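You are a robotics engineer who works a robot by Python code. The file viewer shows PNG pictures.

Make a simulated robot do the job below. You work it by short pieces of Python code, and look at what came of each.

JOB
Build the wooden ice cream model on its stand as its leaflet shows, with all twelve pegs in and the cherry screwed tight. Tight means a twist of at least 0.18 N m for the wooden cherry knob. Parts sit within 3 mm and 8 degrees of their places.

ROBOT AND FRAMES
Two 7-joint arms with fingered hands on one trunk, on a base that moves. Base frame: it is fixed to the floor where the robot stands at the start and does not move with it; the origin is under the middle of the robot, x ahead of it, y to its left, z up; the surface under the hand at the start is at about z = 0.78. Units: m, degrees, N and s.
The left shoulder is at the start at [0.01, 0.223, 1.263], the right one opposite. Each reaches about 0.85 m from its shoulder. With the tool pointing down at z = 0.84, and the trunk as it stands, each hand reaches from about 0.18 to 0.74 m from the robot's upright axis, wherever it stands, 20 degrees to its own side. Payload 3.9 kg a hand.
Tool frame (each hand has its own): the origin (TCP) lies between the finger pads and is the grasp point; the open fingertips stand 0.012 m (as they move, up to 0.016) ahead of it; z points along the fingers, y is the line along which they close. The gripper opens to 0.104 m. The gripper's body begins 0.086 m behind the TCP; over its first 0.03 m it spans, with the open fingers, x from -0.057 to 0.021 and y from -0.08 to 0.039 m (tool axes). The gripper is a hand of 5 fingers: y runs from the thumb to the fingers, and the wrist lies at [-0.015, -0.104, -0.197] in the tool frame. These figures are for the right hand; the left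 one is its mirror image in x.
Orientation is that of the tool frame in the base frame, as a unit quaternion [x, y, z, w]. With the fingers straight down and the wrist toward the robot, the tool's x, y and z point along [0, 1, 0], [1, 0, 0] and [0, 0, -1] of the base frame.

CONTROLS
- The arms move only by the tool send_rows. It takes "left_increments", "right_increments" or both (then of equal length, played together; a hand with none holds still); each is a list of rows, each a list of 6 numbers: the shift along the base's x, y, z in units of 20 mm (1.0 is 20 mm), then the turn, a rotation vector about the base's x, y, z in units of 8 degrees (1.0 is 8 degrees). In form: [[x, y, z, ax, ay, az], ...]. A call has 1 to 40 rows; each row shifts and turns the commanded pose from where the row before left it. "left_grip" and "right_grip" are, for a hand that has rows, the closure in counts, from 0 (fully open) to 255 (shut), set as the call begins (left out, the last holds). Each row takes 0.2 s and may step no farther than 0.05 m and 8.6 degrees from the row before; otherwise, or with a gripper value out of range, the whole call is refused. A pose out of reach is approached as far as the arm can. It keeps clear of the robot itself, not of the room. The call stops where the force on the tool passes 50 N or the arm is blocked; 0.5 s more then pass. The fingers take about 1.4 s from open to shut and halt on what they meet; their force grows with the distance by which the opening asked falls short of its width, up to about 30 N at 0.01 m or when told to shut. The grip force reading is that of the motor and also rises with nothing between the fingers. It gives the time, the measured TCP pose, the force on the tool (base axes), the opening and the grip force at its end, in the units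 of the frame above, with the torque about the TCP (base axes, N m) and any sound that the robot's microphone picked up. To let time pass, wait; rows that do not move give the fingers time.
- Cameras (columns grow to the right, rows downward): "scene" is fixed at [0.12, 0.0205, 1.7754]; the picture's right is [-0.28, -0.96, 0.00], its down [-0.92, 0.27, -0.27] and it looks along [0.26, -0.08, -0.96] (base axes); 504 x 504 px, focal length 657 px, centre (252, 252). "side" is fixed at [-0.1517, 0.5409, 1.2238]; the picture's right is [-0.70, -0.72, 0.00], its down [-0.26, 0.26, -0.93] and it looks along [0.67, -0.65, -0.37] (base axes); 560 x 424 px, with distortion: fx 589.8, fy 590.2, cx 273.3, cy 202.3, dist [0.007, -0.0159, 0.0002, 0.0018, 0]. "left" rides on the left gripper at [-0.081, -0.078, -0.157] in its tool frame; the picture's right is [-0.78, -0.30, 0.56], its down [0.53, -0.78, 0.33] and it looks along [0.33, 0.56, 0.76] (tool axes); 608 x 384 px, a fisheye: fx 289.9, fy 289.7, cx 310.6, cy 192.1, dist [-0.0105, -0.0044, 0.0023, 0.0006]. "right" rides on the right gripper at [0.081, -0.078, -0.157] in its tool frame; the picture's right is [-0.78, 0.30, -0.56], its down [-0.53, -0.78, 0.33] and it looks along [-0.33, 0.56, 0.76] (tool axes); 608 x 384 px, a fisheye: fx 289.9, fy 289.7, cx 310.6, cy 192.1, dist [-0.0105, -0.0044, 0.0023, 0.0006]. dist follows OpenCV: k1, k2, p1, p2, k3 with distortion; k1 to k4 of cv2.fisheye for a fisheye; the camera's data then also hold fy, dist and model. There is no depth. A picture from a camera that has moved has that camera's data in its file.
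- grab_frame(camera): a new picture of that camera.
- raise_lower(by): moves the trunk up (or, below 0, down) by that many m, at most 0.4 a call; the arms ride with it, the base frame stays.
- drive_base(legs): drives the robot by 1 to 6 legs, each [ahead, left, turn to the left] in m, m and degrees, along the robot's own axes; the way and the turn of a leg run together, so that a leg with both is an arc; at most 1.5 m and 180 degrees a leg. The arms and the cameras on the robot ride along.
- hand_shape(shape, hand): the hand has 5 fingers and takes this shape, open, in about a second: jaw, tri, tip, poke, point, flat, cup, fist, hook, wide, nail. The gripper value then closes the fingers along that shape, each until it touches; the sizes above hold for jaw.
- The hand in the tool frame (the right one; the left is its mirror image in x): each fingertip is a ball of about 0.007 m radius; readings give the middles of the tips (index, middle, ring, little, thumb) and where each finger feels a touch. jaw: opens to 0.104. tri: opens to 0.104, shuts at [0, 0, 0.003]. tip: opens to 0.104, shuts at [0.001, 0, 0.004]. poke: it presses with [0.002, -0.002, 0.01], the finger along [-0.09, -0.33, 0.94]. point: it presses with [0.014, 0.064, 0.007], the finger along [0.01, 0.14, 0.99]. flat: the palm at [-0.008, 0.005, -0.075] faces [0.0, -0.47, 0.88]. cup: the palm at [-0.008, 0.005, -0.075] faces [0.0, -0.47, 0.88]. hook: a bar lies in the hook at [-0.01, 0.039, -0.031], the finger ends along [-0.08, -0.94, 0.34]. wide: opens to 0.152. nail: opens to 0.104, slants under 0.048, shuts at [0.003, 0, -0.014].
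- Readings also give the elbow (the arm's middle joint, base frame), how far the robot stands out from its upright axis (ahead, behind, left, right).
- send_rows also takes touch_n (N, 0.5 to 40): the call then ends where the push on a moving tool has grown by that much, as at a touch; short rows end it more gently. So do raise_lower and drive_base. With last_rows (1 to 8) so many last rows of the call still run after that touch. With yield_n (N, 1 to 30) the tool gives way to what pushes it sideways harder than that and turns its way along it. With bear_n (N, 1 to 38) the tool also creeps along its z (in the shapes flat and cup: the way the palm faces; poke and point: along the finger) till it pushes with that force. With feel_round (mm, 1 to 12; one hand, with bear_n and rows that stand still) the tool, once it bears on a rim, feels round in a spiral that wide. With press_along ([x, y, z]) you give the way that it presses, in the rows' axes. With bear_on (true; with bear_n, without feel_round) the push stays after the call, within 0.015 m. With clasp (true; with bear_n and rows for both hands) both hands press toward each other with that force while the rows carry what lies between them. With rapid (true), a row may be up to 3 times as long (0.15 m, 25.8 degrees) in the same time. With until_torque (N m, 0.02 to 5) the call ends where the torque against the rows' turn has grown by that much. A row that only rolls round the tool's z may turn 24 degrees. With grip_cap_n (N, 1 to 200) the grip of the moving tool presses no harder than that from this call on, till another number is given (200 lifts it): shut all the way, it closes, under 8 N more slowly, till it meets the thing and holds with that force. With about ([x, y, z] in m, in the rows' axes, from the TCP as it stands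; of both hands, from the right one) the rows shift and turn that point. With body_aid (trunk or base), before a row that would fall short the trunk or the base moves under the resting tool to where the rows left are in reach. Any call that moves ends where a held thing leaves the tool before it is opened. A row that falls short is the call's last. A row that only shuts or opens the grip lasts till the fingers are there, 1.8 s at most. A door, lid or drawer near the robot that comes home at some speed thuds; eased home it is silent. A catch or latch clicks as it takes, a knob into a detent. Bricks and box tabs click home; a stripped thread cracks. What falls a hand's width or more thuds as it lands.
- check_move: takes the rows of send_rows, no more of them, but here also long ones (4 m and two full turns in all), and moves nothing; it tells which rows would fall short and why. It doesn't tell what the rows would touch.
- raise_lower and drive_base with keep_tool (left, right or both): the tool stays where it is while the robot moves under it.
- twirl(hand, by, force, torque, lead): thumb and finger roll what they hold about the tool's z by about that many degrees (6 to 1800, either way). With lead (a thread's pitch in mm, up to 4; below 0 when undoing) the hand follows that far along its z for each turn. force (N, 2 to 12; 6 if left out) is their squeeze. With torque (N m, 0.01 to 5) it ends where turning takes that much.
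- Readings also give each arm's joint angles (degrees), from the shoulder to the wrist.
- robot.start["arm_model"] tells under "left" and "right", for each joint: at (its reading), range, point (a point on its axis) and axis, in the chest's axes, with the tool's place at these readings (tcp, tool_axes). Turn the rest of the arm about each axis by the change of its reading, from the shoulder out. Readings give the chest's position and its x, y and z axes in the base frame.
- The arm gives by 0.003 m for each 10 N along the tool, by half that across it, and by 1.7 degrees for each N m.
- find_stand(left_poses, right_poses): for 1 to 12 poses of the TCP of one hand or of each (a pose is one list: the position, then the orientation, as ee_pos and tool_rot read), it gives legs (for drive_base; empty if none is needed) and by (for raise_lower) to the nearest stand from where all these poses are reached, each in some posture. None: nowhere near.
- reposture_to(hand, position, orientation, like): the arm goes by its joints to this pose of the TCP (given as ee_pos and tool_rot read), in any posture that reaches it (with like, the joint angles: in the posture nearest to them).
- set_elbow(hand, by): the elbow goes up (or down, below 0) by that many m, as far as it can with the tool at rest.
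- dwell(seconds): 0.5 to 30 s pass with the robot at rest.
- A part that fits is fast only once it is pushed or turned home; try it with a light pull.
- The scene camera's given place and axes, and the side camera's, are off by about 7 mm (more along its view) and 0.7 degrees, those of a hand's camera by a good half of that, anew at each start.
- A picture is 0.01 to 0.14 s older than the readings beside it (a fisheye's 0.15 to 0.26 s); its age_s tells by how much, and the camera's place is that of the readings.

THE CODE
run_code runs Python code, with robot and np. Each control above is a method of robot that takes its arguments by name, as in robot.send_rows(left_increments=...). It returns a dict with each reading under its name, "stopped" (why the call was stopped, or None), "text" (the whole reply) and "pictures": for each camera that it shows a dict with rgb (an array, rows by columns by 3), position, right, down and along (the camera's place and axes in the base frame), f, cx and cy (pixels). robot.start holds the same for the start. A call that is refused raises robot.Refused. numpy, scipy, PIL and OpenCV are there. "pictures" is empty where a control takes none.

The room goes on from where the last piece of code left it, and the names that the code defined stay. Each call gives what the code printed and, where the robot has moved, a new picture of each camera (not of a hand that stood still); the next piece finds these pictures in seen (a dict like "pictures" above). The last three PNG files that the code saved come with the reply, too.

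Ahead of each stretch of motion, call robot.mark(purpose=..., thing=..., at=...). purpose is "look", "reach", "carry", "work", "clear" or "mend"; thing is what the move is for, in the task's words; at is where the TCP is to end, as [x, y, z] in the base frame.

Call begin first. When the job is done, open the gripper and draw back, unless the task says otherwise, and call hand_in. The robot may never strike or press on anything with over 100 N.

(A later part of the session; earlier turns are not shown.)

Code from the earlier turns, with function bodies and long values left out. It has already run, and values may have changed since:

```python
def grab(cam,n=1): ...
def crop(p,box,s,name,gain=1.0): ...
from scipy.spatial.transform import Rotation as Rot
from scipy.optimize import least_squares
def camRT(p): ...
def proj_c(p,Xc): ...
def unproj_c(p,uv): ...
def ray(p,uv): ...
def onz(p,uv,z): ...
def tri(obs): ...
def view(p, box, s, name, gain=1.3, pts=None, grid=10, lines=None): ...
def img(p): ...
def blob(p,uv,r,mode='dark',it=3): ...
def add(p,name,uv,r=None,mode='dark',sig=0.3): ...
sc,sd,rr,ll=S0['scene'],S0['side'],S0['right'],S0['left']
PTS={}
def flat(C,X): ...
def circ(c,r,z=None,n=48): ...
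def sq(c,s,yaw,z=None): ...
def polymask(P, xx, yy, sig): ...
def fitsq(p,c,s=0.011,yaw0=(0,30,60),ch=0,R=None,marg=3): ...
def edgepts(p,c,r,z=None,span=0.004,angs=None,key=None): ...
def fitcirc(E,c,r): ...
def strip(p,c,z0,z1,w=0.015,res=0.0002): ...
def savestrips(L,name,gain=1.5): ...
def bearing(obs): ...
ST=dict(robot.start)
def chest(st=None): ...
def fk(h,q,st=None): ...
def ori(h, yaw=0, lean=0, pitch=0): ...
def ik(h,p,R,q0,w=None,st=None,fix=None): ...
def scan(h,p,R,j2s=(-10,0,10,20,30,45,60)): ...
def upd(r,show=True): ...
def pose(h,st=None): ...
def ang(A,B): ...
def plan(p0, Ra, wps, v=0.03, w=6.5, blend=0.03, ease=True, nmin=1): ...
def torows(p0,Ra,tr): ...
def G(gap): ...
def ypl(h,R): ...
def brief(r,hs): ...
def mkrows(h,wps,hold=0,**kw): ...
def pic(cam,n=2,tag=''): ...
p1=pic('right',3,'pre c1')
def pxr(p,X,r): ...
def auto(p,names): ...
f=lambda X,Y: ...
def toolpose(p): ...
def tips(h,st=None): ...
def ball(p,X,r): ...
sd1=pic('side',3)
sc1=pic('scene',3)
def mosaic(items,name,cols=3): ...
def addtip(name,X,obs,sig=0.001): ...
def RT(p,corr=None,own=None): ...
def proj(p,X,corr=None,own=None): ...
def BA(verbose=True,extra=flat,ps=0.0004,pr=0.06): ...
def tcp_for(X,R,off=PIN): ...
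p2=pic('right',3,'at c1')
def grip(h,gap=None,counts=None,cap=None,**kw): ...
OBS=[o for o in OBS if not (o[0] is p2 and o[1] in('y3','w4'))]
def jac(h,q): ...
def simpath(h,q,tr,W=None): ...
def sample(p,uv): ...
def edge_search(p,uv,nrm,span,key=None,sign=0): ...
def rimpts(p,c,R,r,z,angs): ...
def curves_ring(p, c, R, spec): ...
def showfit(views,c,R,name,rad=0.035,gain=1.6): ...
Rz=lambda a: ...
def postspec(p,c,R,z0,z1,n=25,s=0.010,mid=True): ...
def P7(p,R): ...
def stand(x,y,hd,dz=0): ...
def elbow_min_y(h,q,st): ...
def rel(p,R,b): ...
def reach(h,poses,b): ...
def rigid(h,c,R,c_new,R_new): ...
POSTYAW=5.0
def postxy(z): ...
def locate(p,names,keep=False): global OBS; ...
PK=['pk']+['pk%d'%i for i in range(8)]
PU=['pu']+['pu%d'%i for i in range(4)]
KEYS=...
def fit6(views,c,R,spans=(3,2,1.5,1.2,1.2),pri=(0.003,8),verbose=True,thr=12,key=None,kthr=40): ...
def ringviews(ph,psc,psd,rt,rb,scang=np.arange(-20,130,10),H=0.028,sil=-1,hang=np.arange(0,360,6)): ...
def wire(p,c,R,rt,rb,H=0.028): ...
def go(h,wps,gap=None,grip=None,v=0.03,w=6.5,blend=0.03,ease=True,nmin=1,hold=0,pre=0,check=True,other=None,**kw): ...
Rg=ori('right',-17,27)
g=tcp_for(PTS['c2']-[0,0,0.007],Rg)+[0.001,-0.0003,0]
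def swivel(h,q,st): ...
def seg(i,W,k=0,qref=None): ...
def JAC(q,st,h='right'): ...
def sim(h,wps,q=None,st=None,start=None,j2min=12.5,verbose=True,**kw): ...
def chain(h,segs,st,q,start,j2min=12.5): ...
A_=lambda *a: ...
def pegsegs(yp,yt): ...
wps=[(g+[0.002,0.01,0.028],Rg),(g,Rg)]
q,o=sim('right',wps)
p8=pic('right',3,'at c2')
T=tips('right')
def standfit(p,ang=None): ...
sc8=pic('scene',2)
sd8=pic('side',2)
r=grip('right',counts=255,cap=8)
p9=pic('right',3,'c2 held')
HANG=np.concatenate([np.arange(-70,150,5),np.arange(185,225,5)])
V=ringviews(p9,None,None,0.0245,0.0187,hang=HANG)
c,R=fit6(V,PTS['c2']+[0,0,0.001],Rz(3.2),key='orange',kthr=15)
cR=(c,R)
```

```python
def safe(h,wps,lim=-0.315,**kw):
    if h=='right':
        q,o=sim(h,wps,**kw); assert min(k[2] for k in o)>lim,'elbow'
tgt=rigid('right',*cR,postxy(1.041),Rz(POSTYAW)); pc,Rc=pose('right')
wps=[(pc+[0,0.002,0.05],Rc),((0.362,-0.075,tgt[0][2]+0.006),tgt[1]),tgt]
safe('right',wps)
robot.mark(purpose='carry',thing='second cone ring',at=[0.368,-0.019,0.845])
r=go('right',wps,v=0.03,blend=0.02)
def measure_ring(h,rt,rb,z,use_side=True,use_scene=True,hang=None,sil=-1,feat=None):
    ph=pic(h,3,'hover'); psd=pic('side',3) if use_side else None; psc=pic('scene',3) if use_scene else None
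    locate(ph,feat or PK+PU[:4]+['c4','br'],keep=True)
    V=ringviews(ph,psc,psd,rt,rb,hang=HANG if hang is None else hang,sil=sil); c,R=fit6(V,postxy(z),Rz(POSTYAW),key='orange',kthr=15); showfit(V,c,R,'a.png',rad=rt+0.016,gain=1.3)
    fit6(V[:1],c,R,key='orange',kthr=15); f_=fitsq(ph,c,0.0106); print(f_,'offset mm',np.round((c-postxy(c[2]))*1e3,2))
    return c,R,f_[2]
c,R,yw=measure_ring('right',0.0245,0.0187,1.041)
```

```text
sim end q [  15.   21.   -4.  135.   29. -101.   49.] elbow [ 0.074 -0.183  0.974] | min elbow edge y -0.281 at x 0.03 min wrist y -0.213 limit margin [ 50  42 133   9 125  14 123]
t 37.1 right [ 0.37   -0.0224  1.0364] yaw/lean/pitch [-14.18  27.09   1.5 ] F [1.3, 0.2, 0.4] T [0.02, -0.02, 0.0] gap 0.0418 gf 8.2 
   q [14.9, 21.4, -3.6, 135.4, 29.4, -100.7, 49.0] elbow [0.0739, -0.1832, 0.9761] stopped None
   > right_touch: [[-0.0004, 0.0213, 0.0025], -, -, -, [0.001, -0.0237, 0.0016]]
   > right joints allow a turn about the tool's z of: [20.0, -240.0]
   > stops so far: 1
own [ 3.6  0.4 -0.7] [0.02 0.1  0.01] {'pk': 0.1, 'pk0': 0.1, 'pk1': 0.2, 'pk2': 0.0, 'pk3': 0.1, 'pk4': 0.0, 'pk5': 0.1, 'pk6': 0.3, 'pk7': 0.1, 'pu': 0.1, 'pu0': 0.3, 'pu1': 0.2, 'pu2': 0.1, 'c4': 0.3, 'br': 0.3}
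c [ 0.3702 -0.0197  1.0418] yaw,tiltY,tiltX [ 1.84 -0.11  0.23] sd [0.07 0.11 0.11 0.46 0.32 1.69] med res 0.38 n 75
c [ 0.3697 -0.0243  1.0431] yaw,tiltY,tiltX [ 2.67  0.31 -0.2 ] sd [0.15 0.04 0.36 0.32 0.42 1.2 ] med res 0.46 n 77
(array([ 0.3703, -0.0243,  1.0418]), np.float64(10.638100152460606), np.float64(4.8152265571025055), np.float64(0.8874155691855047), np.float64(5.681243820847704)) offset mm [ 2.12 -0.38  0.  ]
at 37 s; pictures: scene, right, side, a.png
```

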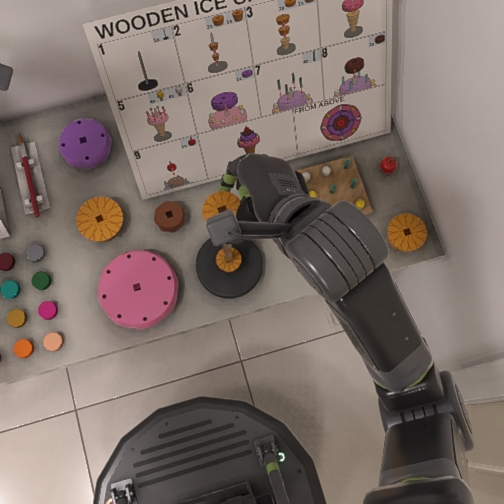

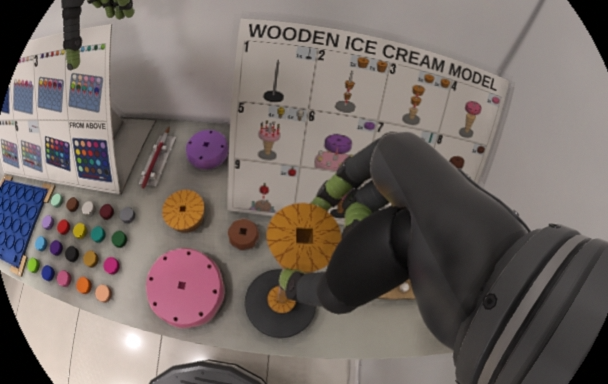

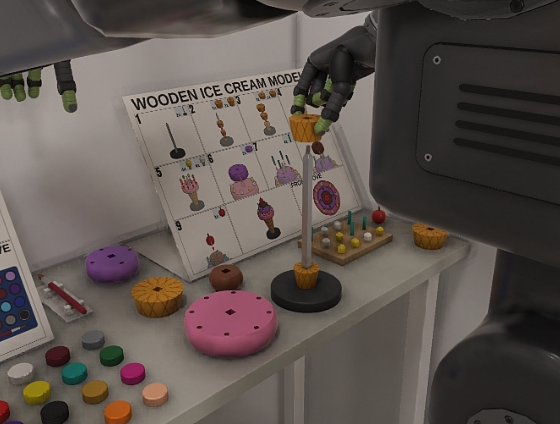

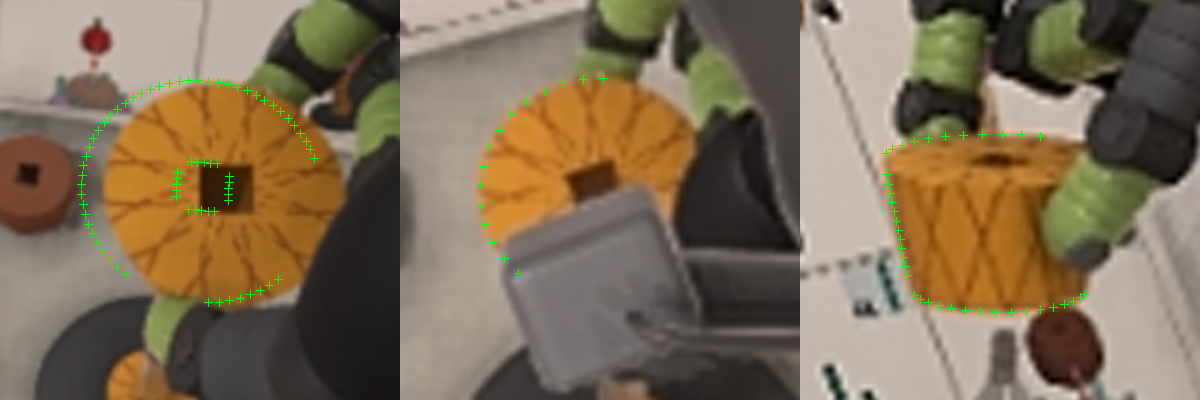

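```python
LASTH=[o[0] for o in OBS if o[0].get('tag')=='hover'][-1]
OBS=[o for o in OBS if o[0] is not LASTH]
import io,contextlib
def feats(p,names):
    global OBS
    n0=len(OBS)
    with contextlib.redirect_stdout(io.StringIO()):
        for n in names:
            u=proj(p,PTS[n])[0]
            if 8<u[0]<600 and 8<u[1]<376:
                try: auto(p,[n])
                except Exception as e: pass
    ob=[o for o in OBS[n0:] if np.isfinite(o[2]).all()]; OBS=OBS[:n0]
    return np.array([PTS[o[1]] for o in ob]),np.array([o[2] for o in ob]),np.array([o[3] for o in ob])[:,None],[o[1] for o in ob]
def rob(r,k=1.5): return np.sign(r)*np.sqrt(k*k*np.log1p((r/k)**2))
def fit12(views,F,c,R,spans=(4,3,2,1.5,1.2,1.2),key='orange',kthr=15,thr=12,po=(2.0,0.5)):
    ph=views[0][0]; c0,Ri=c.copy(),R.copy(); x=np.zeros(12); X,U,sg,nm=F
    mk=lambda x:(c0+x[:3]/1e3,Rot.from_rotvec(np.radians(x[3:6])).as_matrix()@Ri); ow=lambda x:np.concatenate([x[6:9]/1e3,np.radians(x[9:])])
    for sp in spans:
        D=[]; ph['own']=ow(x)
        for p,spec,s_ in views:
            a,b,K=curves_ring(p,*mk(x),spec); ua,ub=proj(p,a),proj(p,b); t=ub-ua; t/=np.linalg.norm(t,axis=1)[:,None]; n=np.stack([t[:,1],-t[:,0]],1)
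            off,pk=edge_search(p,ua,n,sp); ok=pk>np.where(K=='line',3,thr)
            o2,k2=edge_search(p,ua,n,sp,KEYS[key]); m=(K=='rim')|(K=='sil'); off[m]=o2[m]; ok[m]=k2[m]>kthr
            D.append((p,spec,ua+off[:,None]*n,n,ok,s_))
        def res(x):
            ph['own']=ow(x)
            o=[rob((((proj(p,curves_ring(p,*mk(x),spec)[0])-e)*n).sum(1)/s_)[ok],1.5*max(1,sp-1)) for p,spec,e,n,ok,s_ in D]
            return np.concatenate(o+[rob(((proj(ph,X)-U)/sg).ravel(),2.5),x[:3]/4,x[3:6]/6,x[6:9]/po[0],x[9:]/po[1]])
        q=least_squares(res,x); x=q.x
    ph['own']=ow(x); sdv=np.sqrt(np.diag(np.linalg.inv(q.jac.T@q.jac))); c,R=mk(x)
    print('c',c,'yaw,tiltY,tiltX',np.round(Rot.from_matrix(R).as_euler('ZYX',degrees=True),2),'sd',np.round(sdv[:6],2),'own',np.round(x[6:],2),'n',[int(d[4].sum()) for d in D],'med',round(float(np.median(np.abs(q.fun))),2))
    print('   feat err',{n:round(float(k),1) for n,k in zip(nm,np.linalg.norm(proj(ph,X)-U,axis=1))})
    return c,R
ph=LASTH; psd=pic('side',3); psc=pic('scene',3)
F=feats(ph,PK+PU[:4]+['c4','br'])
V=ringviews(ph,psc,psd,0.0245,0.0187,hang=HANG); c,R=fit12(V,F,c,Rz(POSTYAW)); showfit(V,c,R,'a.png',rad=0.04,gain=1.3)
print(fitsq(ph,c,0.0106),(c-postxy(c[2]))*1e3)
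print(camRT(ph)[1],pose('right')[1].T@(camRT(ph)[1]-pose('right')[0]))
savestrips([strip(p,postxy(1.0),0.94,1.06,w=0.035,res=0.00015)[:3] for p in (psd,psc)],'b.png',1.2)
```

```text
c [ 0.37   -0.0194  1.0419] yaw,tiltY,tiltX [ 2.89 -0.18 -0.87] sd [0.16 0.16 0.11 0.26 0.27 1.1 ] own [-4.22  0.37 -0.62  0.13  0.93 -0.44] n [71, 13, 39] med 0.4
   feat err {'pk': 0.3, 'pk0': 0.0, 'pk1': 0.3, 'pk2': 0.4, 'pk3': 0.4, 'pk4': 0.5, 'pk5': 0.5, 'pk6': 0.5, 'pk7': 0.4, 'pu': 0.7, 'pu0': 0.8, 'pu1': 0.9, 'pu2': 0.5, 'c4': 0.1, 'br': 0.7}
(array([ 0.3701, -0.0194,  1.0419]), np.float64(10.719418585105233), np.float64(5.028953920788069), np.float64(0.8972662944667258), np.float64(5.498242394533046)) [ 1.9909 -0.1382  0.    ]
[ 0.2998 -0.0025  1.2154] [ 0.0825 -0.0776 -0.1566]
at 37 s; pictures: a.png, b.png
```

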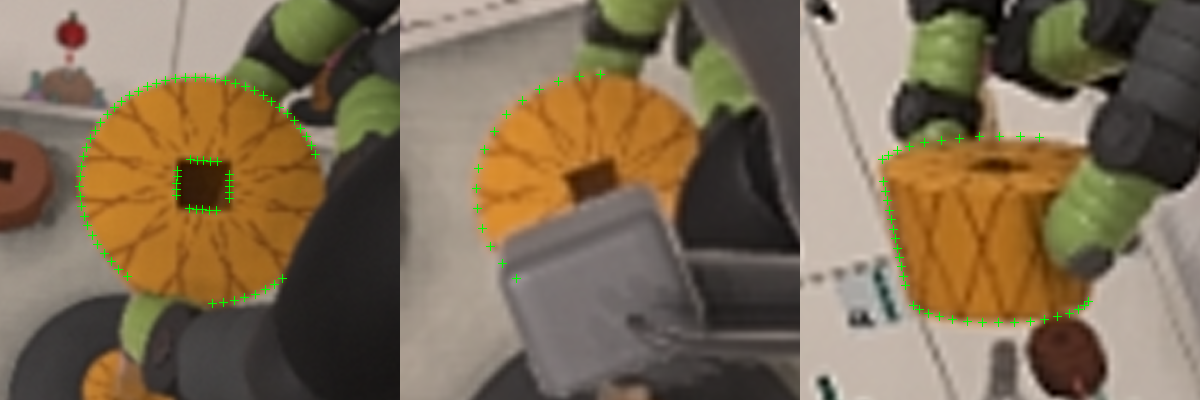

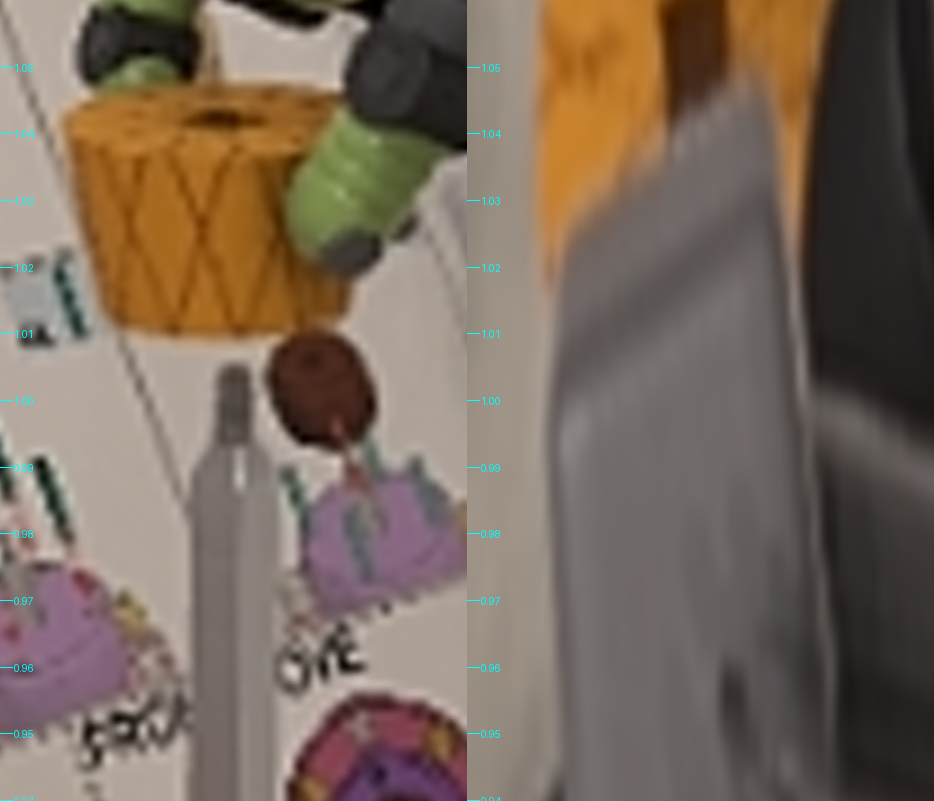

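```python
pn=pic('right',2); print(pn['position'],ph['position'],pn['age_s'])
locate(pn,PK+PU[:4]+['c4','br'])
print(np.abs(pn['f32']-ph['f32']).mean())
s_=dict(seen['right']) if 'right' in seen else None
if s_: 
    s_['cam']='right'; locate(s_,PK+PU[:4]+['c4','br'])
for k,v in r['pictures'].items(): print(k,v['age_s'])
```

```text
[ 0.2998 -0.0025  1.2154] [ 0.2998 -0.0025  1.2154] 0.215
own [ 3.6  0.4 -0.7] [0.02 0.1  0.02] {'pk': 0.1, 'pk0': 0.1, 'pk1': 0.2, 'pk2': 0.0, 'pk3': 0.1, 'pk4': 0.0, 'pk5': 0.1, 'pk6': 0.3, 'pk7': 0.0, 'pu': 0.1, 'pu0': 0.3, 'pu1': 0.2, 'pu2': 0.1, 'c4': 0.3, 'br': 0.3}
6.258791
own [ 3.6  0.4 -0.7] [0.02 0.1  0.01] {'pk': 0.1, 'pk0': 0.1, 'pk1': 0.2, 'pk2': 0.0, 'pk3': 0.1, 'pk4': 0.0, 'pk5': 0.1, 'pk6': 0.3, 'pk7': 0.0, 'pu': 0.1, 'pu0': 0.3, 'pu1': 0.2, 'pu2': 0.1, 'c4': 0.3, 'br': 0.3}
at 37 s; pictures: none, as the robot has not moved
```

```python
r=upd(robot.dwell(seconds=0.5),False); brief(r,['right'])
def measure_ring(h,rt,rb,z,use_side=True,use_scene=True,hang=None,sil=-1,feat=None,yaw=None):
    ph=pic(h,2,'hover'); psd=pic('side',2) if use_side else None; psc=pic('scene',2) if use_scene else None
    names=feat or PK+PU[:4]+['c4','br']; locate(ph,names); F=feats(ph,names)
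    V=ringviews(ph,psc,psd,rt,rb,hang=HANG if hang is None else hang,sil=sil); c,R=fit12(V,F,postxy(z),Rz(POSTYAW if yaw is None else yaw),po=(1.0,0.2)); showfit(V,c,R,'a.png',rad=rt+0.016,gain=1.3)
    f_=fitsq(ph,c,0.0106); print('square yaw',round(f_[2],2),'offset mm',np.round((c-postxy(c[2]))*1e3,2),np.round((f_[0]-postxy(c[2]))*1e3,2))
    return c,R,f_[2]
c,R,yw=measure_ring('right',0.0245,0.0187,1.042)
```

```text
t 37.6 right [ 0.3699 -0.0226  1.0366] yaw/lean/pitch [-14.02  27.1    1.46] F [0.0, 0.1, -0.2] T [-0.01, -0.01, 0.02] gap 0.0418 gf 8.2 
   q [14.9, 21.4, -3.5, 135.4, 29.5, -100.6, 48.9] elbow [0.0739, -0.1832, 0.9761] stopped None
   > left_mean force: [-0.21, -0.45, -0.23]
   > right_mean force: [-0.1, -0.31, -0.1]
   > right_touch: [[0.0, 0.021, 0.0037], -, -, -, [0.0011, -0.0239, 0.0019]]
   > stops so far: 1
own [-0.6 -0.4 -0.1] [-0.01 -0.02  0.09] {'pk': 0.1, 'pk0': 0.1, 'pk1': 0.2, 'pk2': 0.1, 'pk3': 0.0, 'pk4': 0.1, 'pk5': 0.1, 'pk6': 0.1, 'pk7': 0.1, 'pu': 0.1, 'pu0': 0.1, 'pu1': 0.2, 'pu2': 0.0, 'c4': 0.2, 'br': 0.4}
c [ 0.3702 -0.0194  1.0422] yaw,tiltY,tiltX [ 2.85  0.18 -0.  ] sd [0.15 0.14 0.1  0.25 0.25 1.09] own [-1.4  -0.24 -0.06  0.01  0.06  0.05] n [71, 13, 39] med 0.34
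   feat err {'pk': 0.1, 'pk0': 0.1, 'pk1': 0.2, 'pk2': 0.2, 'pk3': 0.1, 'pk4': 0.0, 'pk5': 0.1, 'pk6': 0.1, 'pk7': 0.1, 'pu': 0.0, 'pu0': 0.1, 'pu1': 0.2, 'pu2': 0.1, 'c4': 0.1, 'br': 0.4}
square yaw 4.8 offset mm [ 2.15 -0.06  0.  ] [ 2.23 -0.08  0.  ]
at 38 s; pictures: scene, side, a.png
```

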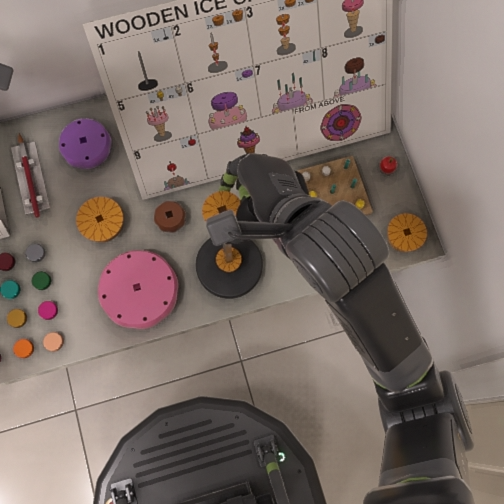

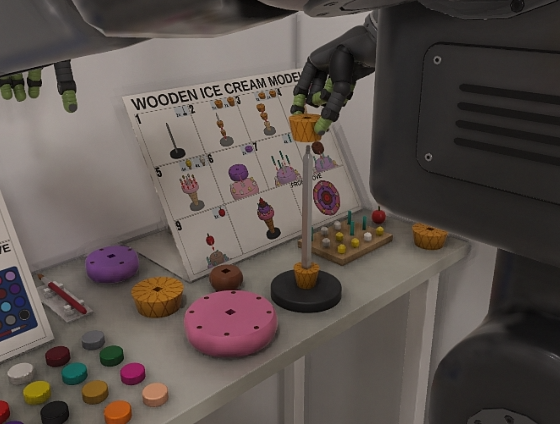

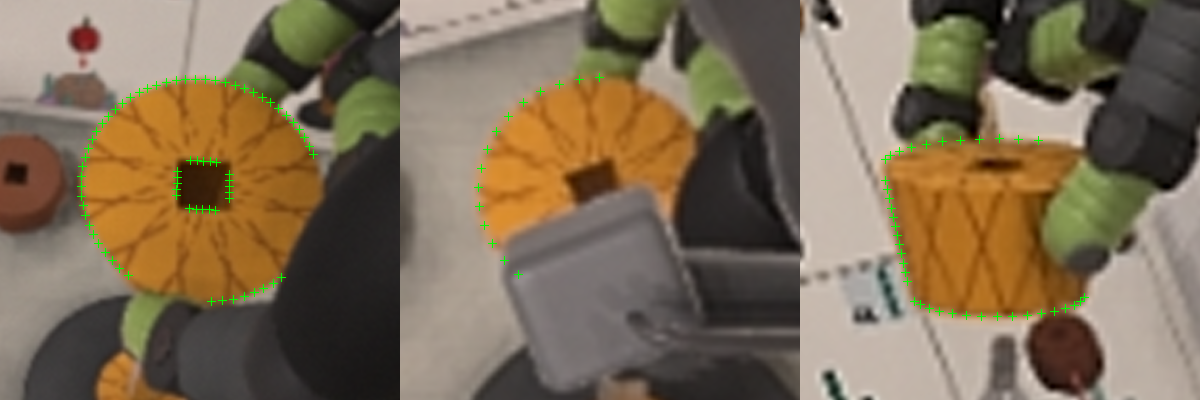

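```python
def topz(psd,rt,rb,z):
    V=ringviews(None,None,psd,rt,rb)[1:]; c,R=fit6(V,postxy(z),np.eye(3),key='orange',kthr=15,pri=(0.0007,0.3),verbose=False); 
    zs=np.arange(z-0.004,z+0.004,0.0001); sc_=[]
    for zz in zs:
        a,b,K=curves_ring(psd,postxy(zz),np.eye(3),[('rim',rt,0,np.concatenate([np.arange(-100,-70,5),np.arange(-20,15,5)]))]); u=proj(psd,a)
        sc_.append((KEYS['orange'](sample(psd,u+[0,.7]))-KEYS['orange'](sample(psd,u-[0,.7]))).mean())
    return c,zs[int(np.argmax(sc_))]
print(topz(sd8,0.0187,0.0129,0.8206))
def thread(h,c,R,H=0.028,dx=-0.0003):
    d=np.array([dx,0,0]); a=rigid(h,c,R,postxy(c[2]-0.005)+d,Rz(POSTYAW)); b=rigid(h,c,R,postxy(0.957+H)+d,Rz(POSTYAW))
    return go(h,[a,b],v=0.005,blend=0.002,ease=False,touch_n=3.5)
robot.mark(purpose='carry',thing='second cone ring',at=[0.368,-0.019,0.845])
off=c[2]-pose('right')[0][2]
r=thread('right',c,Rz(1.3)@R); print(off)
```

```text
(array([ 0.3678, -0.0192,  0.8222]), np.float64(0.8221999999999994))
t 40.5 right [ 0.3658 -0.0209  0.9788] yaw/lean/pitch [-13.55  26.98   1.  ] F [-0.3, 0.8, 0.7] T [0.0, 0.04, 0.0] gap 0.0413 gf 8.0 
   q [4.8, 21.1, -4.2, 132.6, 25.7, -88.3, 44.9] elbow [0.0232, -0.1806, 0.9611] stopped None
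   > right_touch: [[-0.0005, 0.0215, 0.0026], -, -, -, [0.0013, -0.0237, 0.0023]]
   > right joints allow a turn about the tool's z of: [30.0, -230.0]
   > stops so far: 1
0.005562204655122471
at 40 s; pictures: scene, right, side
```

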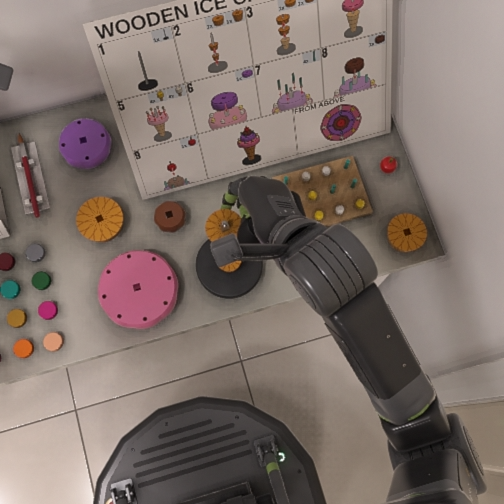

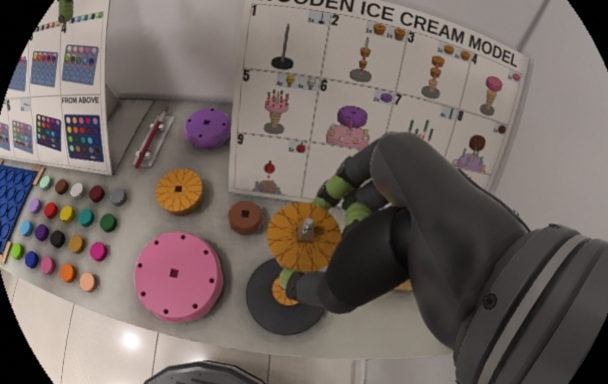

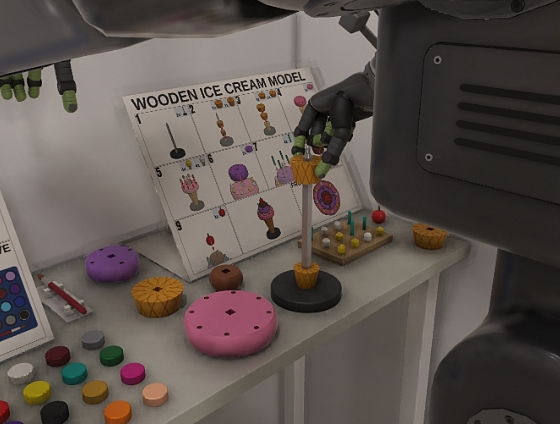

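```python
pc,Rc=pose('right')
r=go('right',[(pc+[-0.0001,0.0008,-0.1343],Rc)],v=0.013,hold=1)
tp,tR=pose('right',p1['st'])
for nm,ob in [('iPIP',[(sd1,(381.8,176.7)),(sc1,(361,191.8)),(p1,(344,162))]),('iDIP',[(sd1,(380.3,192)),(sc1,(353,198.5)),(p1,(327.5,186))]),('tIP',[(sd1,(416.5,205.5)),(sc1,(359,254.5)),(p1,(293,293))]),('tMP',[(sd1,(425.5,184)),(p1,(331,297))]),
   ('cam',[(sd1,(446,97)),(sc1,(384,251))]),('mDIP',[(sd1,(402,189)),(sc1,(368,211))]),('mtip',[(sd1,(413,183)),(sc1,(370,222)),(p1,(341,227))])]:
    X,e=tri([(p,np.array(u,float)) for p,u in ob]); print(nm,np.round(tR.T@(X-tp),4),np.round(e,1))
def wallcorner():
    print(bearing([(sd,(296.5,45)),(rr,(130+860/2.6,122/2.6))]))
wallcorner()
print([onz(sc,uv,0.7786)[0] for uv in [(444.5,254),(432,220)]],[onz(sc,uv,0.09)[0] for uv in [(364,305),(392,388)]])
sc9=pic('scene',2); view(sc9,(370,100,470,280),6,'a.png',1.4,lines=[proj(sc9,np.array([[0.29,y,0.7786],[0.52,y,0.7786]])) for y in (-0.35,-0.36)])
```

```text
t 43.4 right [ 0.3674 -0.0212  0.8444] yaw/lean/pitch [-13.55  26.98   1.  ] F [0.2, -0.5, -0.2] T [0.0, 0.01, 0.01] gap 0.037 gf 7.5 
   q [-7.6, 18.3, -7.0, 116.6, 20.3, -61.8, 37.5] elbow [-0.0452, -0.1681, 0.9518] stopped None
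   > right_touch: [[0.0008, 0.0201, 0.0036], -, -, -, [0.0006, -0.0227, 0.0023]]
   > right joints allow a turn about the tool's z of: [70.0, -220.0]
   > stops so far: 1
iPIP [ 0.0095  0.0434 -0.0352] [ 0.4  0.6 -1.2  0.7  0.6 -0.4]
iDIP [ 0.0026  0.0402 -0.01  ] [-0.4  1.   0.4  2.2  0.5 -1.2]
tIP [ 0.004  -0.0427 -0.0174] [-1.8 -0.7 -0.8  0.1  0.6  0.7]
tMP [ 0.0043 -0.0462 -0.053 ] [ 0.6  0.1 -0.1 -0.2]
cam [ 0.0823 -0.0849 -0.1708] [-0.6 -0.1  0.4  0.4]
mDIP [-0.011   0.0181 -0.0295] [-2.9 -0.5  1.9  1.7]
mtip [ 0.0042 -0.0069 -0.0456] [-5.8 -1.8 -0.9  3.   1.6  0.9]
[ 0.7186 -0.3608]
[array([ 0.2896, -0.3507,  0.7786]), array([ 0.3482, -0.3515,  0.7786])] [array([ 0.3349, -0.3546,  0.09  ]), array([ 0.1136, -0.3535,  0.09  ])]
at 43 s; pictures: scene, right, side, a.png
```

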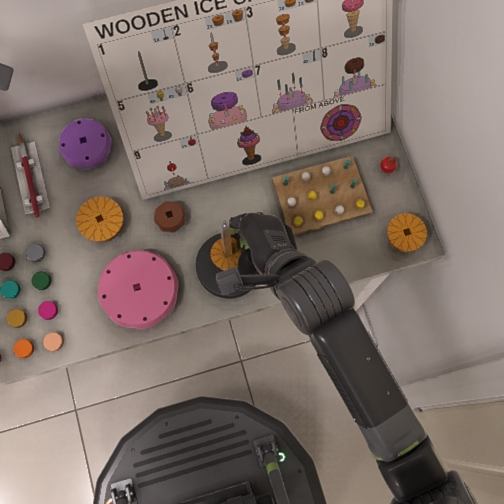

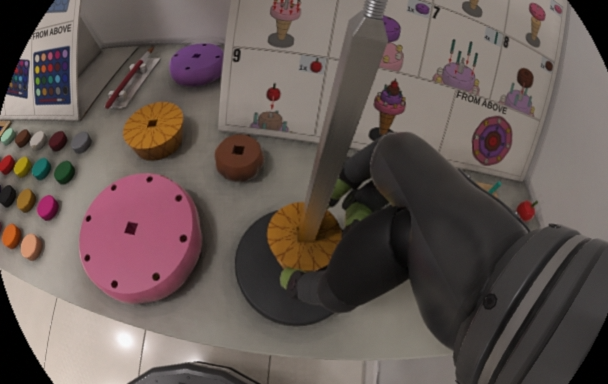

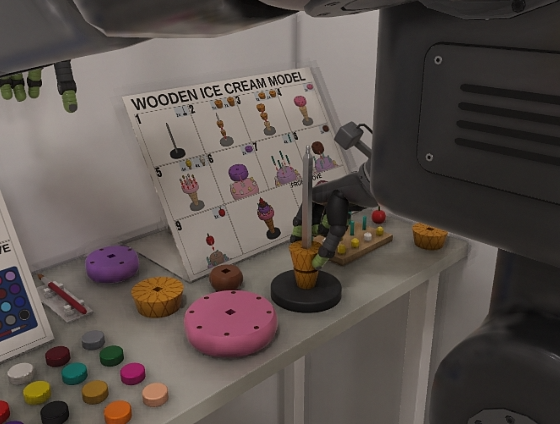

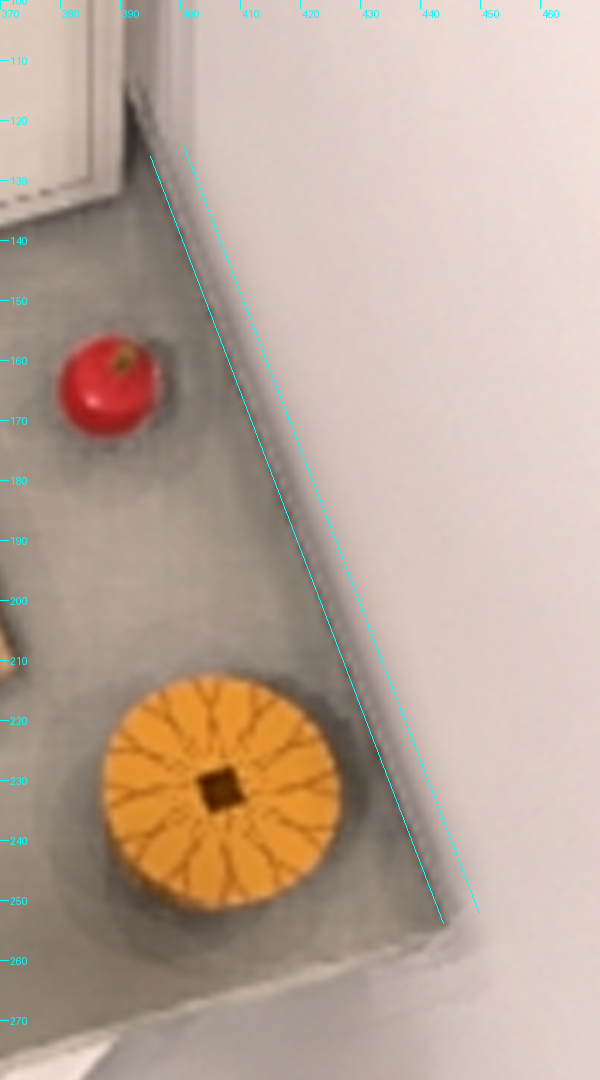

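```python
def chainS(a,b,ra,rb,n): return [list(np.array(a)+(np.array(b)-np.array(a))*t)+[ra+(rb-ra)*t] for t in np.linspace(0,1,n)]
def handS(h,g,shape='tip'):
    S=[];N=[]
    def ad(nm,L): S.extend(L); N.extend([nm]*len(L))
    y=g/2+0.0073
    pip=(0.007,0.0425+(g-0.057)*0.3,-0.035); dip=(0.002,y+0.0035+max(0,0.04-g)*0.1,-0.011)
    ad('itip',[[0,y,0.0035,0.0075]]); ad('index',chainS(dip,pip,0.0085,0.0095,3)+chainS(pip,(0.011,0.027,-0.076),0.0095,0.013,4))
    ip=(0.002,-y-0.007,-0.018); mp=(0.003,-0.046-(g-0.057)*0.25,-0.053)
    ad('ttip',[[0,-y,0.003,0.008]]); ad('thumb',chainS(ip,mp,0.011,0.012,4)+chainS(mp,(0.004,-0.03,-0.1),0.014,0.019,4))
    for x,dz in ((-0.008,0),(-0.027,-0.004),(-0.046,-0.013)):
        ad('curled',chainS((x,0.036,-0.038+dz),(x,0.014,-0.031+dz),0.0095,0.009,3)+[[x,-0.005,-0.046+dz,0.008]]+chainS((x,0.036,-0.038+dz),(x,0.025,-0.078+dz),0.0095,0.013,3))
    for x in (0.004,-0.018,-0.04): ad('palm',chainS((x,0.018,-0.085),(x*0.8-0.003,-0.035,-0.115),0.018,0.022,4))
    ad('barrel',chainS((-0.015,-0.058,-0.136),(-0.015,-0.08,-0.165),0.038,0.04,3)); ad('wrist',[[-0.015,-0.104,-0.197,0.056]])
    ad('cam',[[0.083,-0.085,-0.17,0.025]]+chainS((0.07,-0.083,-0.168),(0.02,-0.075,-0.16),0.01,0.012,4)+[[0.055,-0.1,-0.185,0.012]])
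    S=np.array(S)
    if h=='left': S[:,0]*=-1
    return S,np.array(N)
def cylsd(X,c,r,z0,z1):
    d=np.stack([np.hypot(X[:,0]-c[0],X[:,1]-c[1])-r,np.maximum(z0-X[:,2],X[:,2]-z1)],1); return np.minimum(d.max(1),0)+np.linalg.norm(np.maximum(d,0),axis=1)
def boxsd(X,lo,hi):
    d=np.maximum(np.array(lo)-X,X-np.array(hi)); return np.minimum(d.max(1),0)+np.linalg.norm(np.maximum(d,0),axis=1)
def leafsd(X,y0,y1,x0=0.508):
    u=np.array([0.150,0,0.266]); L=np.linalg.norm(u); u=u/L; n=np.array([-u[2],0,u[0]]); Y=X-[x0,0,0.7786]
    return boxsd(np.stack([Y@u,Y[:,1],Y@n],1),(0,y0,-0.1),(L,y1,0))
TZ=0.7786
OBST={'wall':lambda X:X[:,1]+0.353,'back':lambda X:0.715-X[:,0],'table':lambda X:boxsd(X,(0.29,-0.35,0.7),(0.72,1,TZ)),'leaflet':lambda X:leafsd(X,-0.336,0.086),'leaflet2':lambda X:leafsd(X,0.305,0.75),
 'post':lambda X:cylsd(X,(0.368,-0.019),0.007,TZ,1.005),'foot':lambda X:cylsd(X,(0.368,-0.019),0.052,TZ,0.794),'board':lambda X:boxsd(X,(0.386,-0.261,TZ),(0.487,-0.124,0.7906)),
 'cherry':lambda X:cylsd(X,PTS['ch'],0.013,TZ,0.812),'pen':lambda X:boxsd(X,(0.52,0.225,TZ),(0.68,0.275,0.8))}
def ob_cyl(n,c,r,z0,z1): c=np.array(c); OBST[n]=lambda X:cylsd(X,c,r,z0,z1)
for n,r_ in (('c3',0.0303),('c4',0.036),('pk',0.058),('pu',0.039),('br',0.023)): ob_cyl(n,PTS[n],r_,TZ,PTS[n][2])
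for n in ['w1','w2','w3','w4','y1','y2','y3','y4']: ob_cyl(n,PTS[n],0.0068,TZ,0.805)
for n in ['g1','g2','g3','g4']: ob_cyl(n,PTS[n],0.003,TZ,0.816)
ob_cyl('cone',(0.368,-0.019),0.0245,TZ,0.850)
def clear(h,poses,g,skip=(),arm=None,show=0.012,S=None):
    S,N=handS(h,g) if S is None else S; best={}
    for i,(p,R) in enumerate(poses):
        X=S[:,:3]@R.T+p; rad=S[:,3]; NN=N
        if arm is not None:
            pts=arm[min(i,len(arm)-1)][1]; A=np.array(chainS(pts[5],pts[3],0.046,0.06,7)+chainS(pts[3],pts[1],0.06,0.06,5)); X=np.vstack([X,A[:,:3]]); rad=np.concatenate([rad,A[:,3]]); NN=np.concatenate([N,['arm']*len(A)])
        for n,f_ in OBST.items():
            if n in skip: continue
            d=f_(X)-rad; j=d.argmin()
            if n not in best or d[j]<best[n][0]: best[n]=(d[j],str(NN[j]),i)
    L=sorted(best.items(),key=lambda k:k[1][0])
    if show: print('   clear:',[(n,round(float(v[0])*1e3,1),v[1],v[2]) for n,v in L if v[0]<show] or (L[0][0],round(float(L[0][1][0])*1e3)))
    return L[0][1][0]
def checkpath(h,wps,g,skip=(),start=None,q=None,**kw):
    kw.setdefault('v',0.01); q,o=sim(h,wps,start=start,q=q,**kw); p0,Ra=start or pose(h); clear(h,plan(p0,Ra,wps,**kw),g,skip,arm=o); return q,o
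S,N=handS('right',0.057); tp,tR=pose('right',p1['st']); X=S[:,:3]@tR.T+tp
view(sd1,(360,70,500,240),6,'a.png',1.6,lines=[ball(sd1,x,s) for x,s in zip(X,S[:,3])]); view(sc1,(335,170,504,320),6,'b.png',1.6,lines=[ball(sc1,x,s) for x,s in zip(X,S[:,3])])
for yw in (-100,-110,-120,-130):
    Rg=ori('right',yw,27); print(yw); clear('right',[(tcp_for(PTS['c3']-[0,0,0.007],Rg),Rg)],0.072)
```

```text
-100
   clear: [('wall', 2.4, 'index', 0), ('c3', 5.0, 'ttip', 0)]
-110
   clear: [('c3', 5.0, 'ttip', 0), ('wall', 5.4, 'index', 0)]
-120
   clear: [('c3', 5.0, 'ttip', 0), ('wall', 9.6, 'index', 0)]
-130
   clear: [('c3', 5.0, 'ttip', 0)]
at 43 s; pictures: a.png, b.png
```

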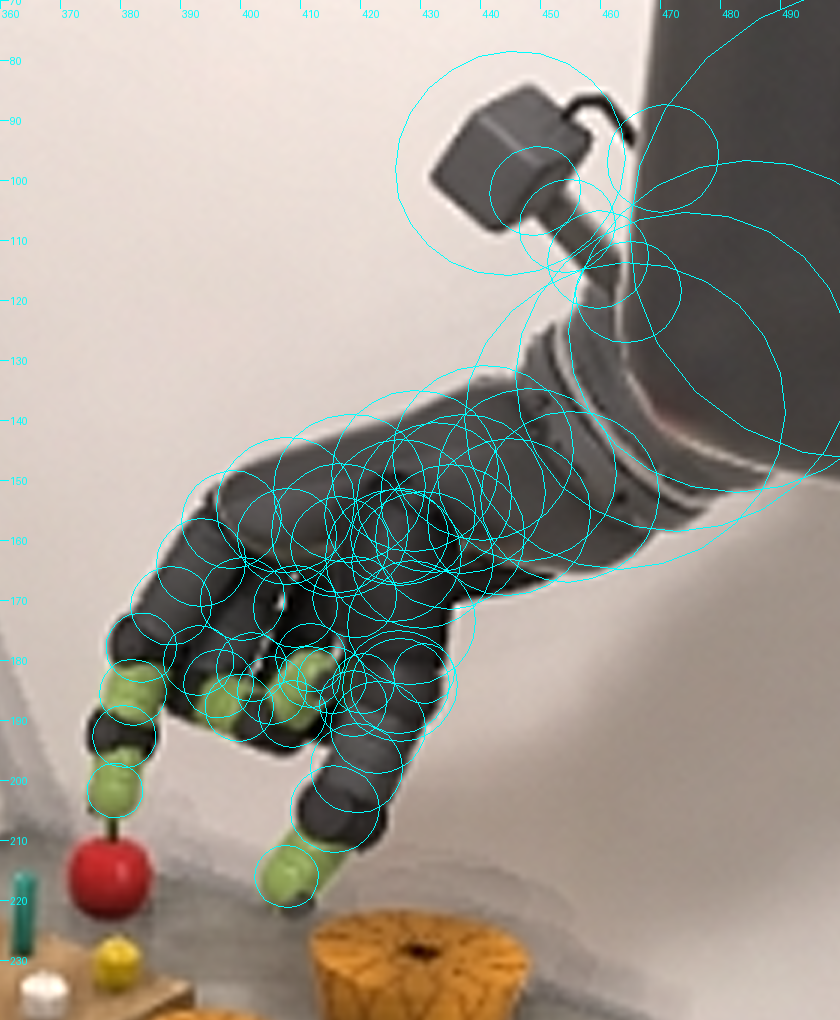

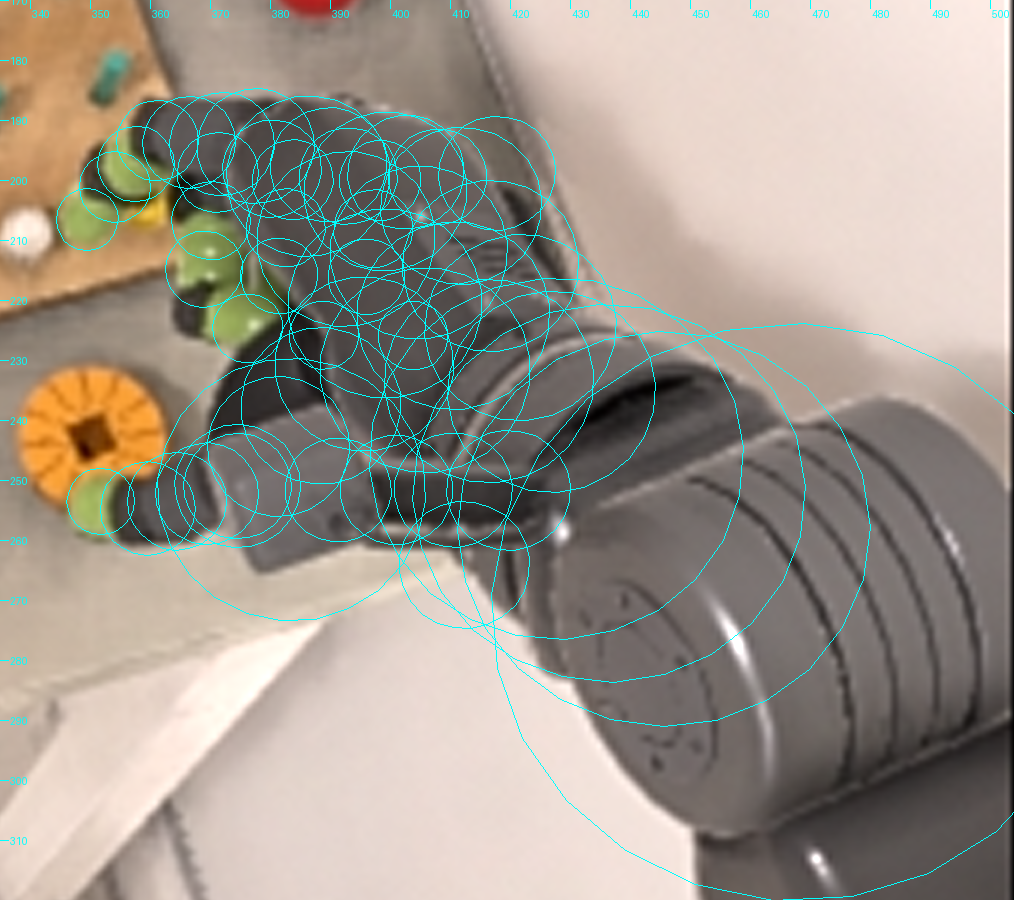

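```python
sd9=pic('side',2); p10=pic('right',2)
view(sd9,(275,225,345,300),11,'a.png',1.4,lines=wire(sd9,postxy(0.850),Rz(5),0.0245,0.0187)[:2])
T=tips('right'); print(ST['right_fingertips'])
view(p10,(240,160,380,320),5,'b.png',1.5,lines=[ball(p10,T[i],0.007) for i in (0,4)]+wire(p10,postxy(0.850),Rz(5),0.0245,0.0187)[:1])
print(fitsq(sc9,PTS['c3'],0.0106), fitsq(rr,PTS['c3'],0.0106), standfit(sc9,np.arange(0,170,5)),standfit(sc,np.arange(0,170,5)))
```

```text
[[0.0009, 0.0248, 0.0035], [-0.0092, -0.0025, -0.0587], [-0.0265, -0.0055, -0.0653], [-0.037, -0.0064, -0.0696], [0.0001, -0.028, 0.0033]]
(array([ 0.3352, -0.2969,  0.8065]), np.float64(10.360009551526884), np.float64(1.1046827633149405), np.float64(0.49942148615184756), np.float64(5.163668181043225)) (array([ 0.3351, -0.2968,  0.8065]), np.float64(10.5671412777479), np.float64(0.7491259953882903), np.float64(0.7635469889874417), np.float64(3.6494311185613544)) [ 0.3658 -0.0193  0.0533] [ 0.3658 -0.0193  0.0533]
at 43 s; pictures: a.png, b.png
```

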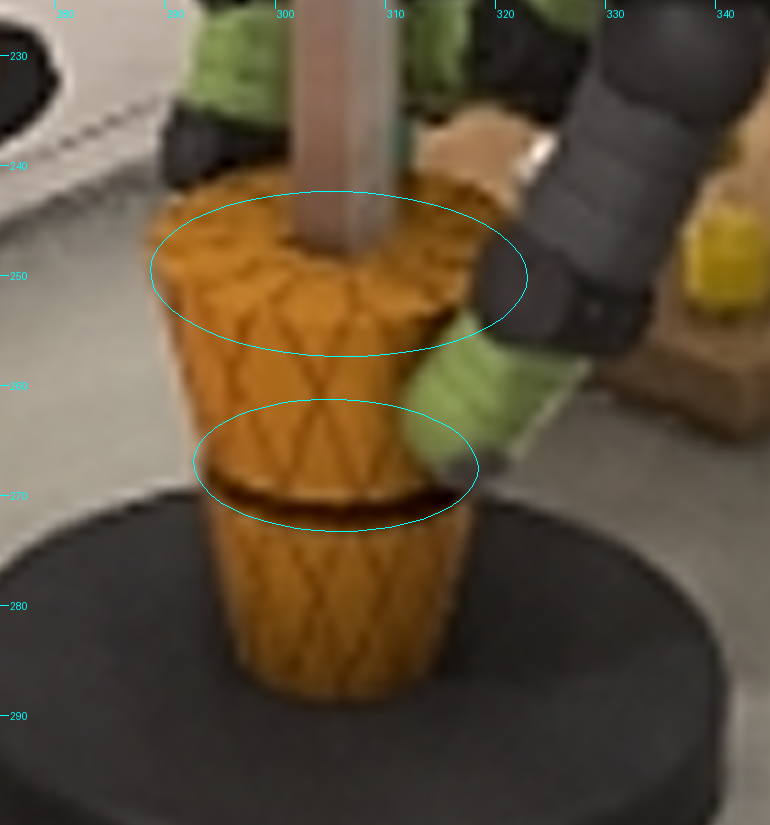

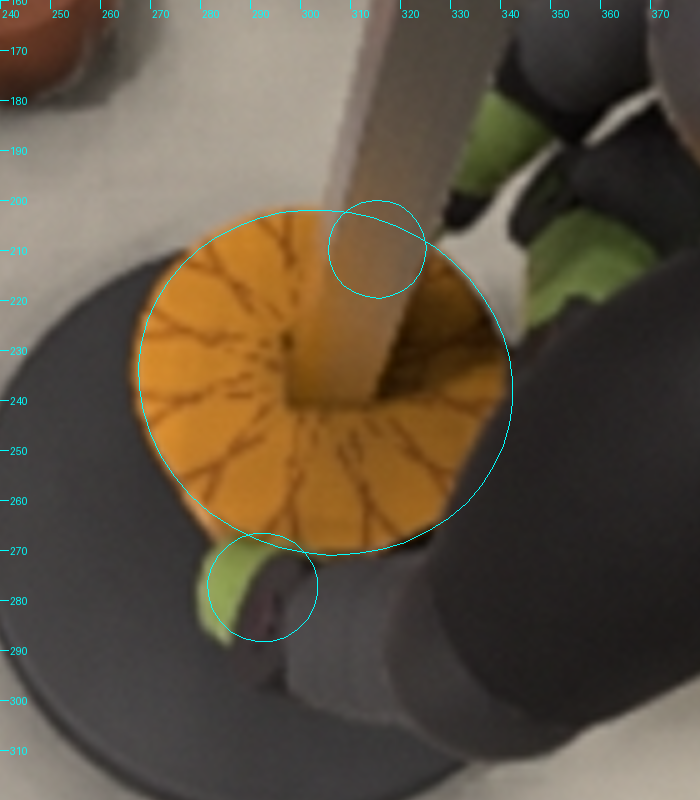

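```python
pc,Rc=pose('right')
Rg=ori('right',-120,27); PTS['c3']=np.array([0.3352,-0.2968,0.8066]); g=tcp_for(PTS['c3']-[0,0,0.007],Rg)
p0=pc+[0,0,-0.0035]
wps=[(p0+[-0.012,-0.05,0.012],Rc),(A_(0.345,-0.17,0.87),ori('right',-45,27)),(A_(0.338,-0.265,0.865),ori('right',-108,27)),(g+[0,0.002,0.035],Rg)]
q,o=checkpath('right',wps,0.072,start=(p0,Rc),skip=('cone',))
r=go('right',[(p0,Rc)],v=0.002,ease=False)
robot.mark(purpose='reach',thing='third cone ring',at=list(g))
assert min(k[2] for k in o)>-0.315
r=go('right',wps,gap=0.072,pre=1,hold=2,v=0.025,w=7.5,blend=0.02)
p11=pic('right',2,'pre c3'); T=tips('right'); sc11=pic('scene',2); sd11=pic('side',2)
print(fitsq(p11,PTS['c3'],0.0106),T[[0,4]].mean(0))
view(p11,(200,130,420,350),4,'a.png',1.5,lines=[ball(p11,T[i],0.007) for i in (0,4)]+[proj(p11,circ(PTS['c3'],0.0303)),proj(p11,np.array([[x,-0.353,TZ] for x in np.linspace(0.25,0.45,20)]))])
view(sd11,(275,225,345,300),11,'b.png',1.4,lines=wire(sd9,postxy(0.850),Rz(5),0.0245,0.0187)[:1])
```

```text
sim end q [  1.  13.   5. 104. -32. -99. 117.] elbow [ 0.001 -0.137  0.945] | min elbow edge y -0.265 at x -0.07 min wrist y -0.164 limit margin [ 50  36 135  20 132  16  55]
   clear: [('wall', 11.6, 'index', 30)]
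t 44.2 right [ 0.367  -0.0194  0.8411] yaw/lean/pitch [-13.55  26.98   1.  ] F [0.4, -0.1, 0.7] T [-0.01, -0.05, 0.0] gap 0.0366 gf 8.5 
   q [-7.7, 18.2, -7.1, 116.1, 20.2, -61.1, 37.3] elbow [-0.047, -0.1648, 0.9506] stopped None
   > right_touch: [[0.0003, 0.0195, 0.0025], -, -, -, [0.0006, -0.0217, 0.0022]]
   > right joints allow a turn about the tool's z of: [70.0, -220.0]
   > stops so far: 1
t 49.5 right [ 0.3335 -0.295   0.8371] yaw/lean/pitch [-119.73   27.09    0.26] F [-0.2, 0.2, -0.1] T [0.0, 0.02, -0.01] gap 0.0716 gf 0.0 
   q [0.5, 11.8, 6.2, 104.5, -32.6, -98.1, 116.1] elbow [-0.0009, -0.1323, 0.9432] stopped None
   > left_mean force: [0.07, 0.45, 0.5]
   > right_mean force: [0.21, -0.01, -0.37]
   > right joints allow a turn about the tool's z of: [210.0, -360.0]
   > stops so far: 1
(array([ 0.3327, -0.2942,  0.8066]), np.float64(11.014138140955733), np.float64(3.7874569585862545), np.float64(0.7952651439194129), np.float64(4.890075083992252)) [ 0.3354 -0.295   0.8338]
at 50 s; pictures: scene, right, side, a.png, b.png
```

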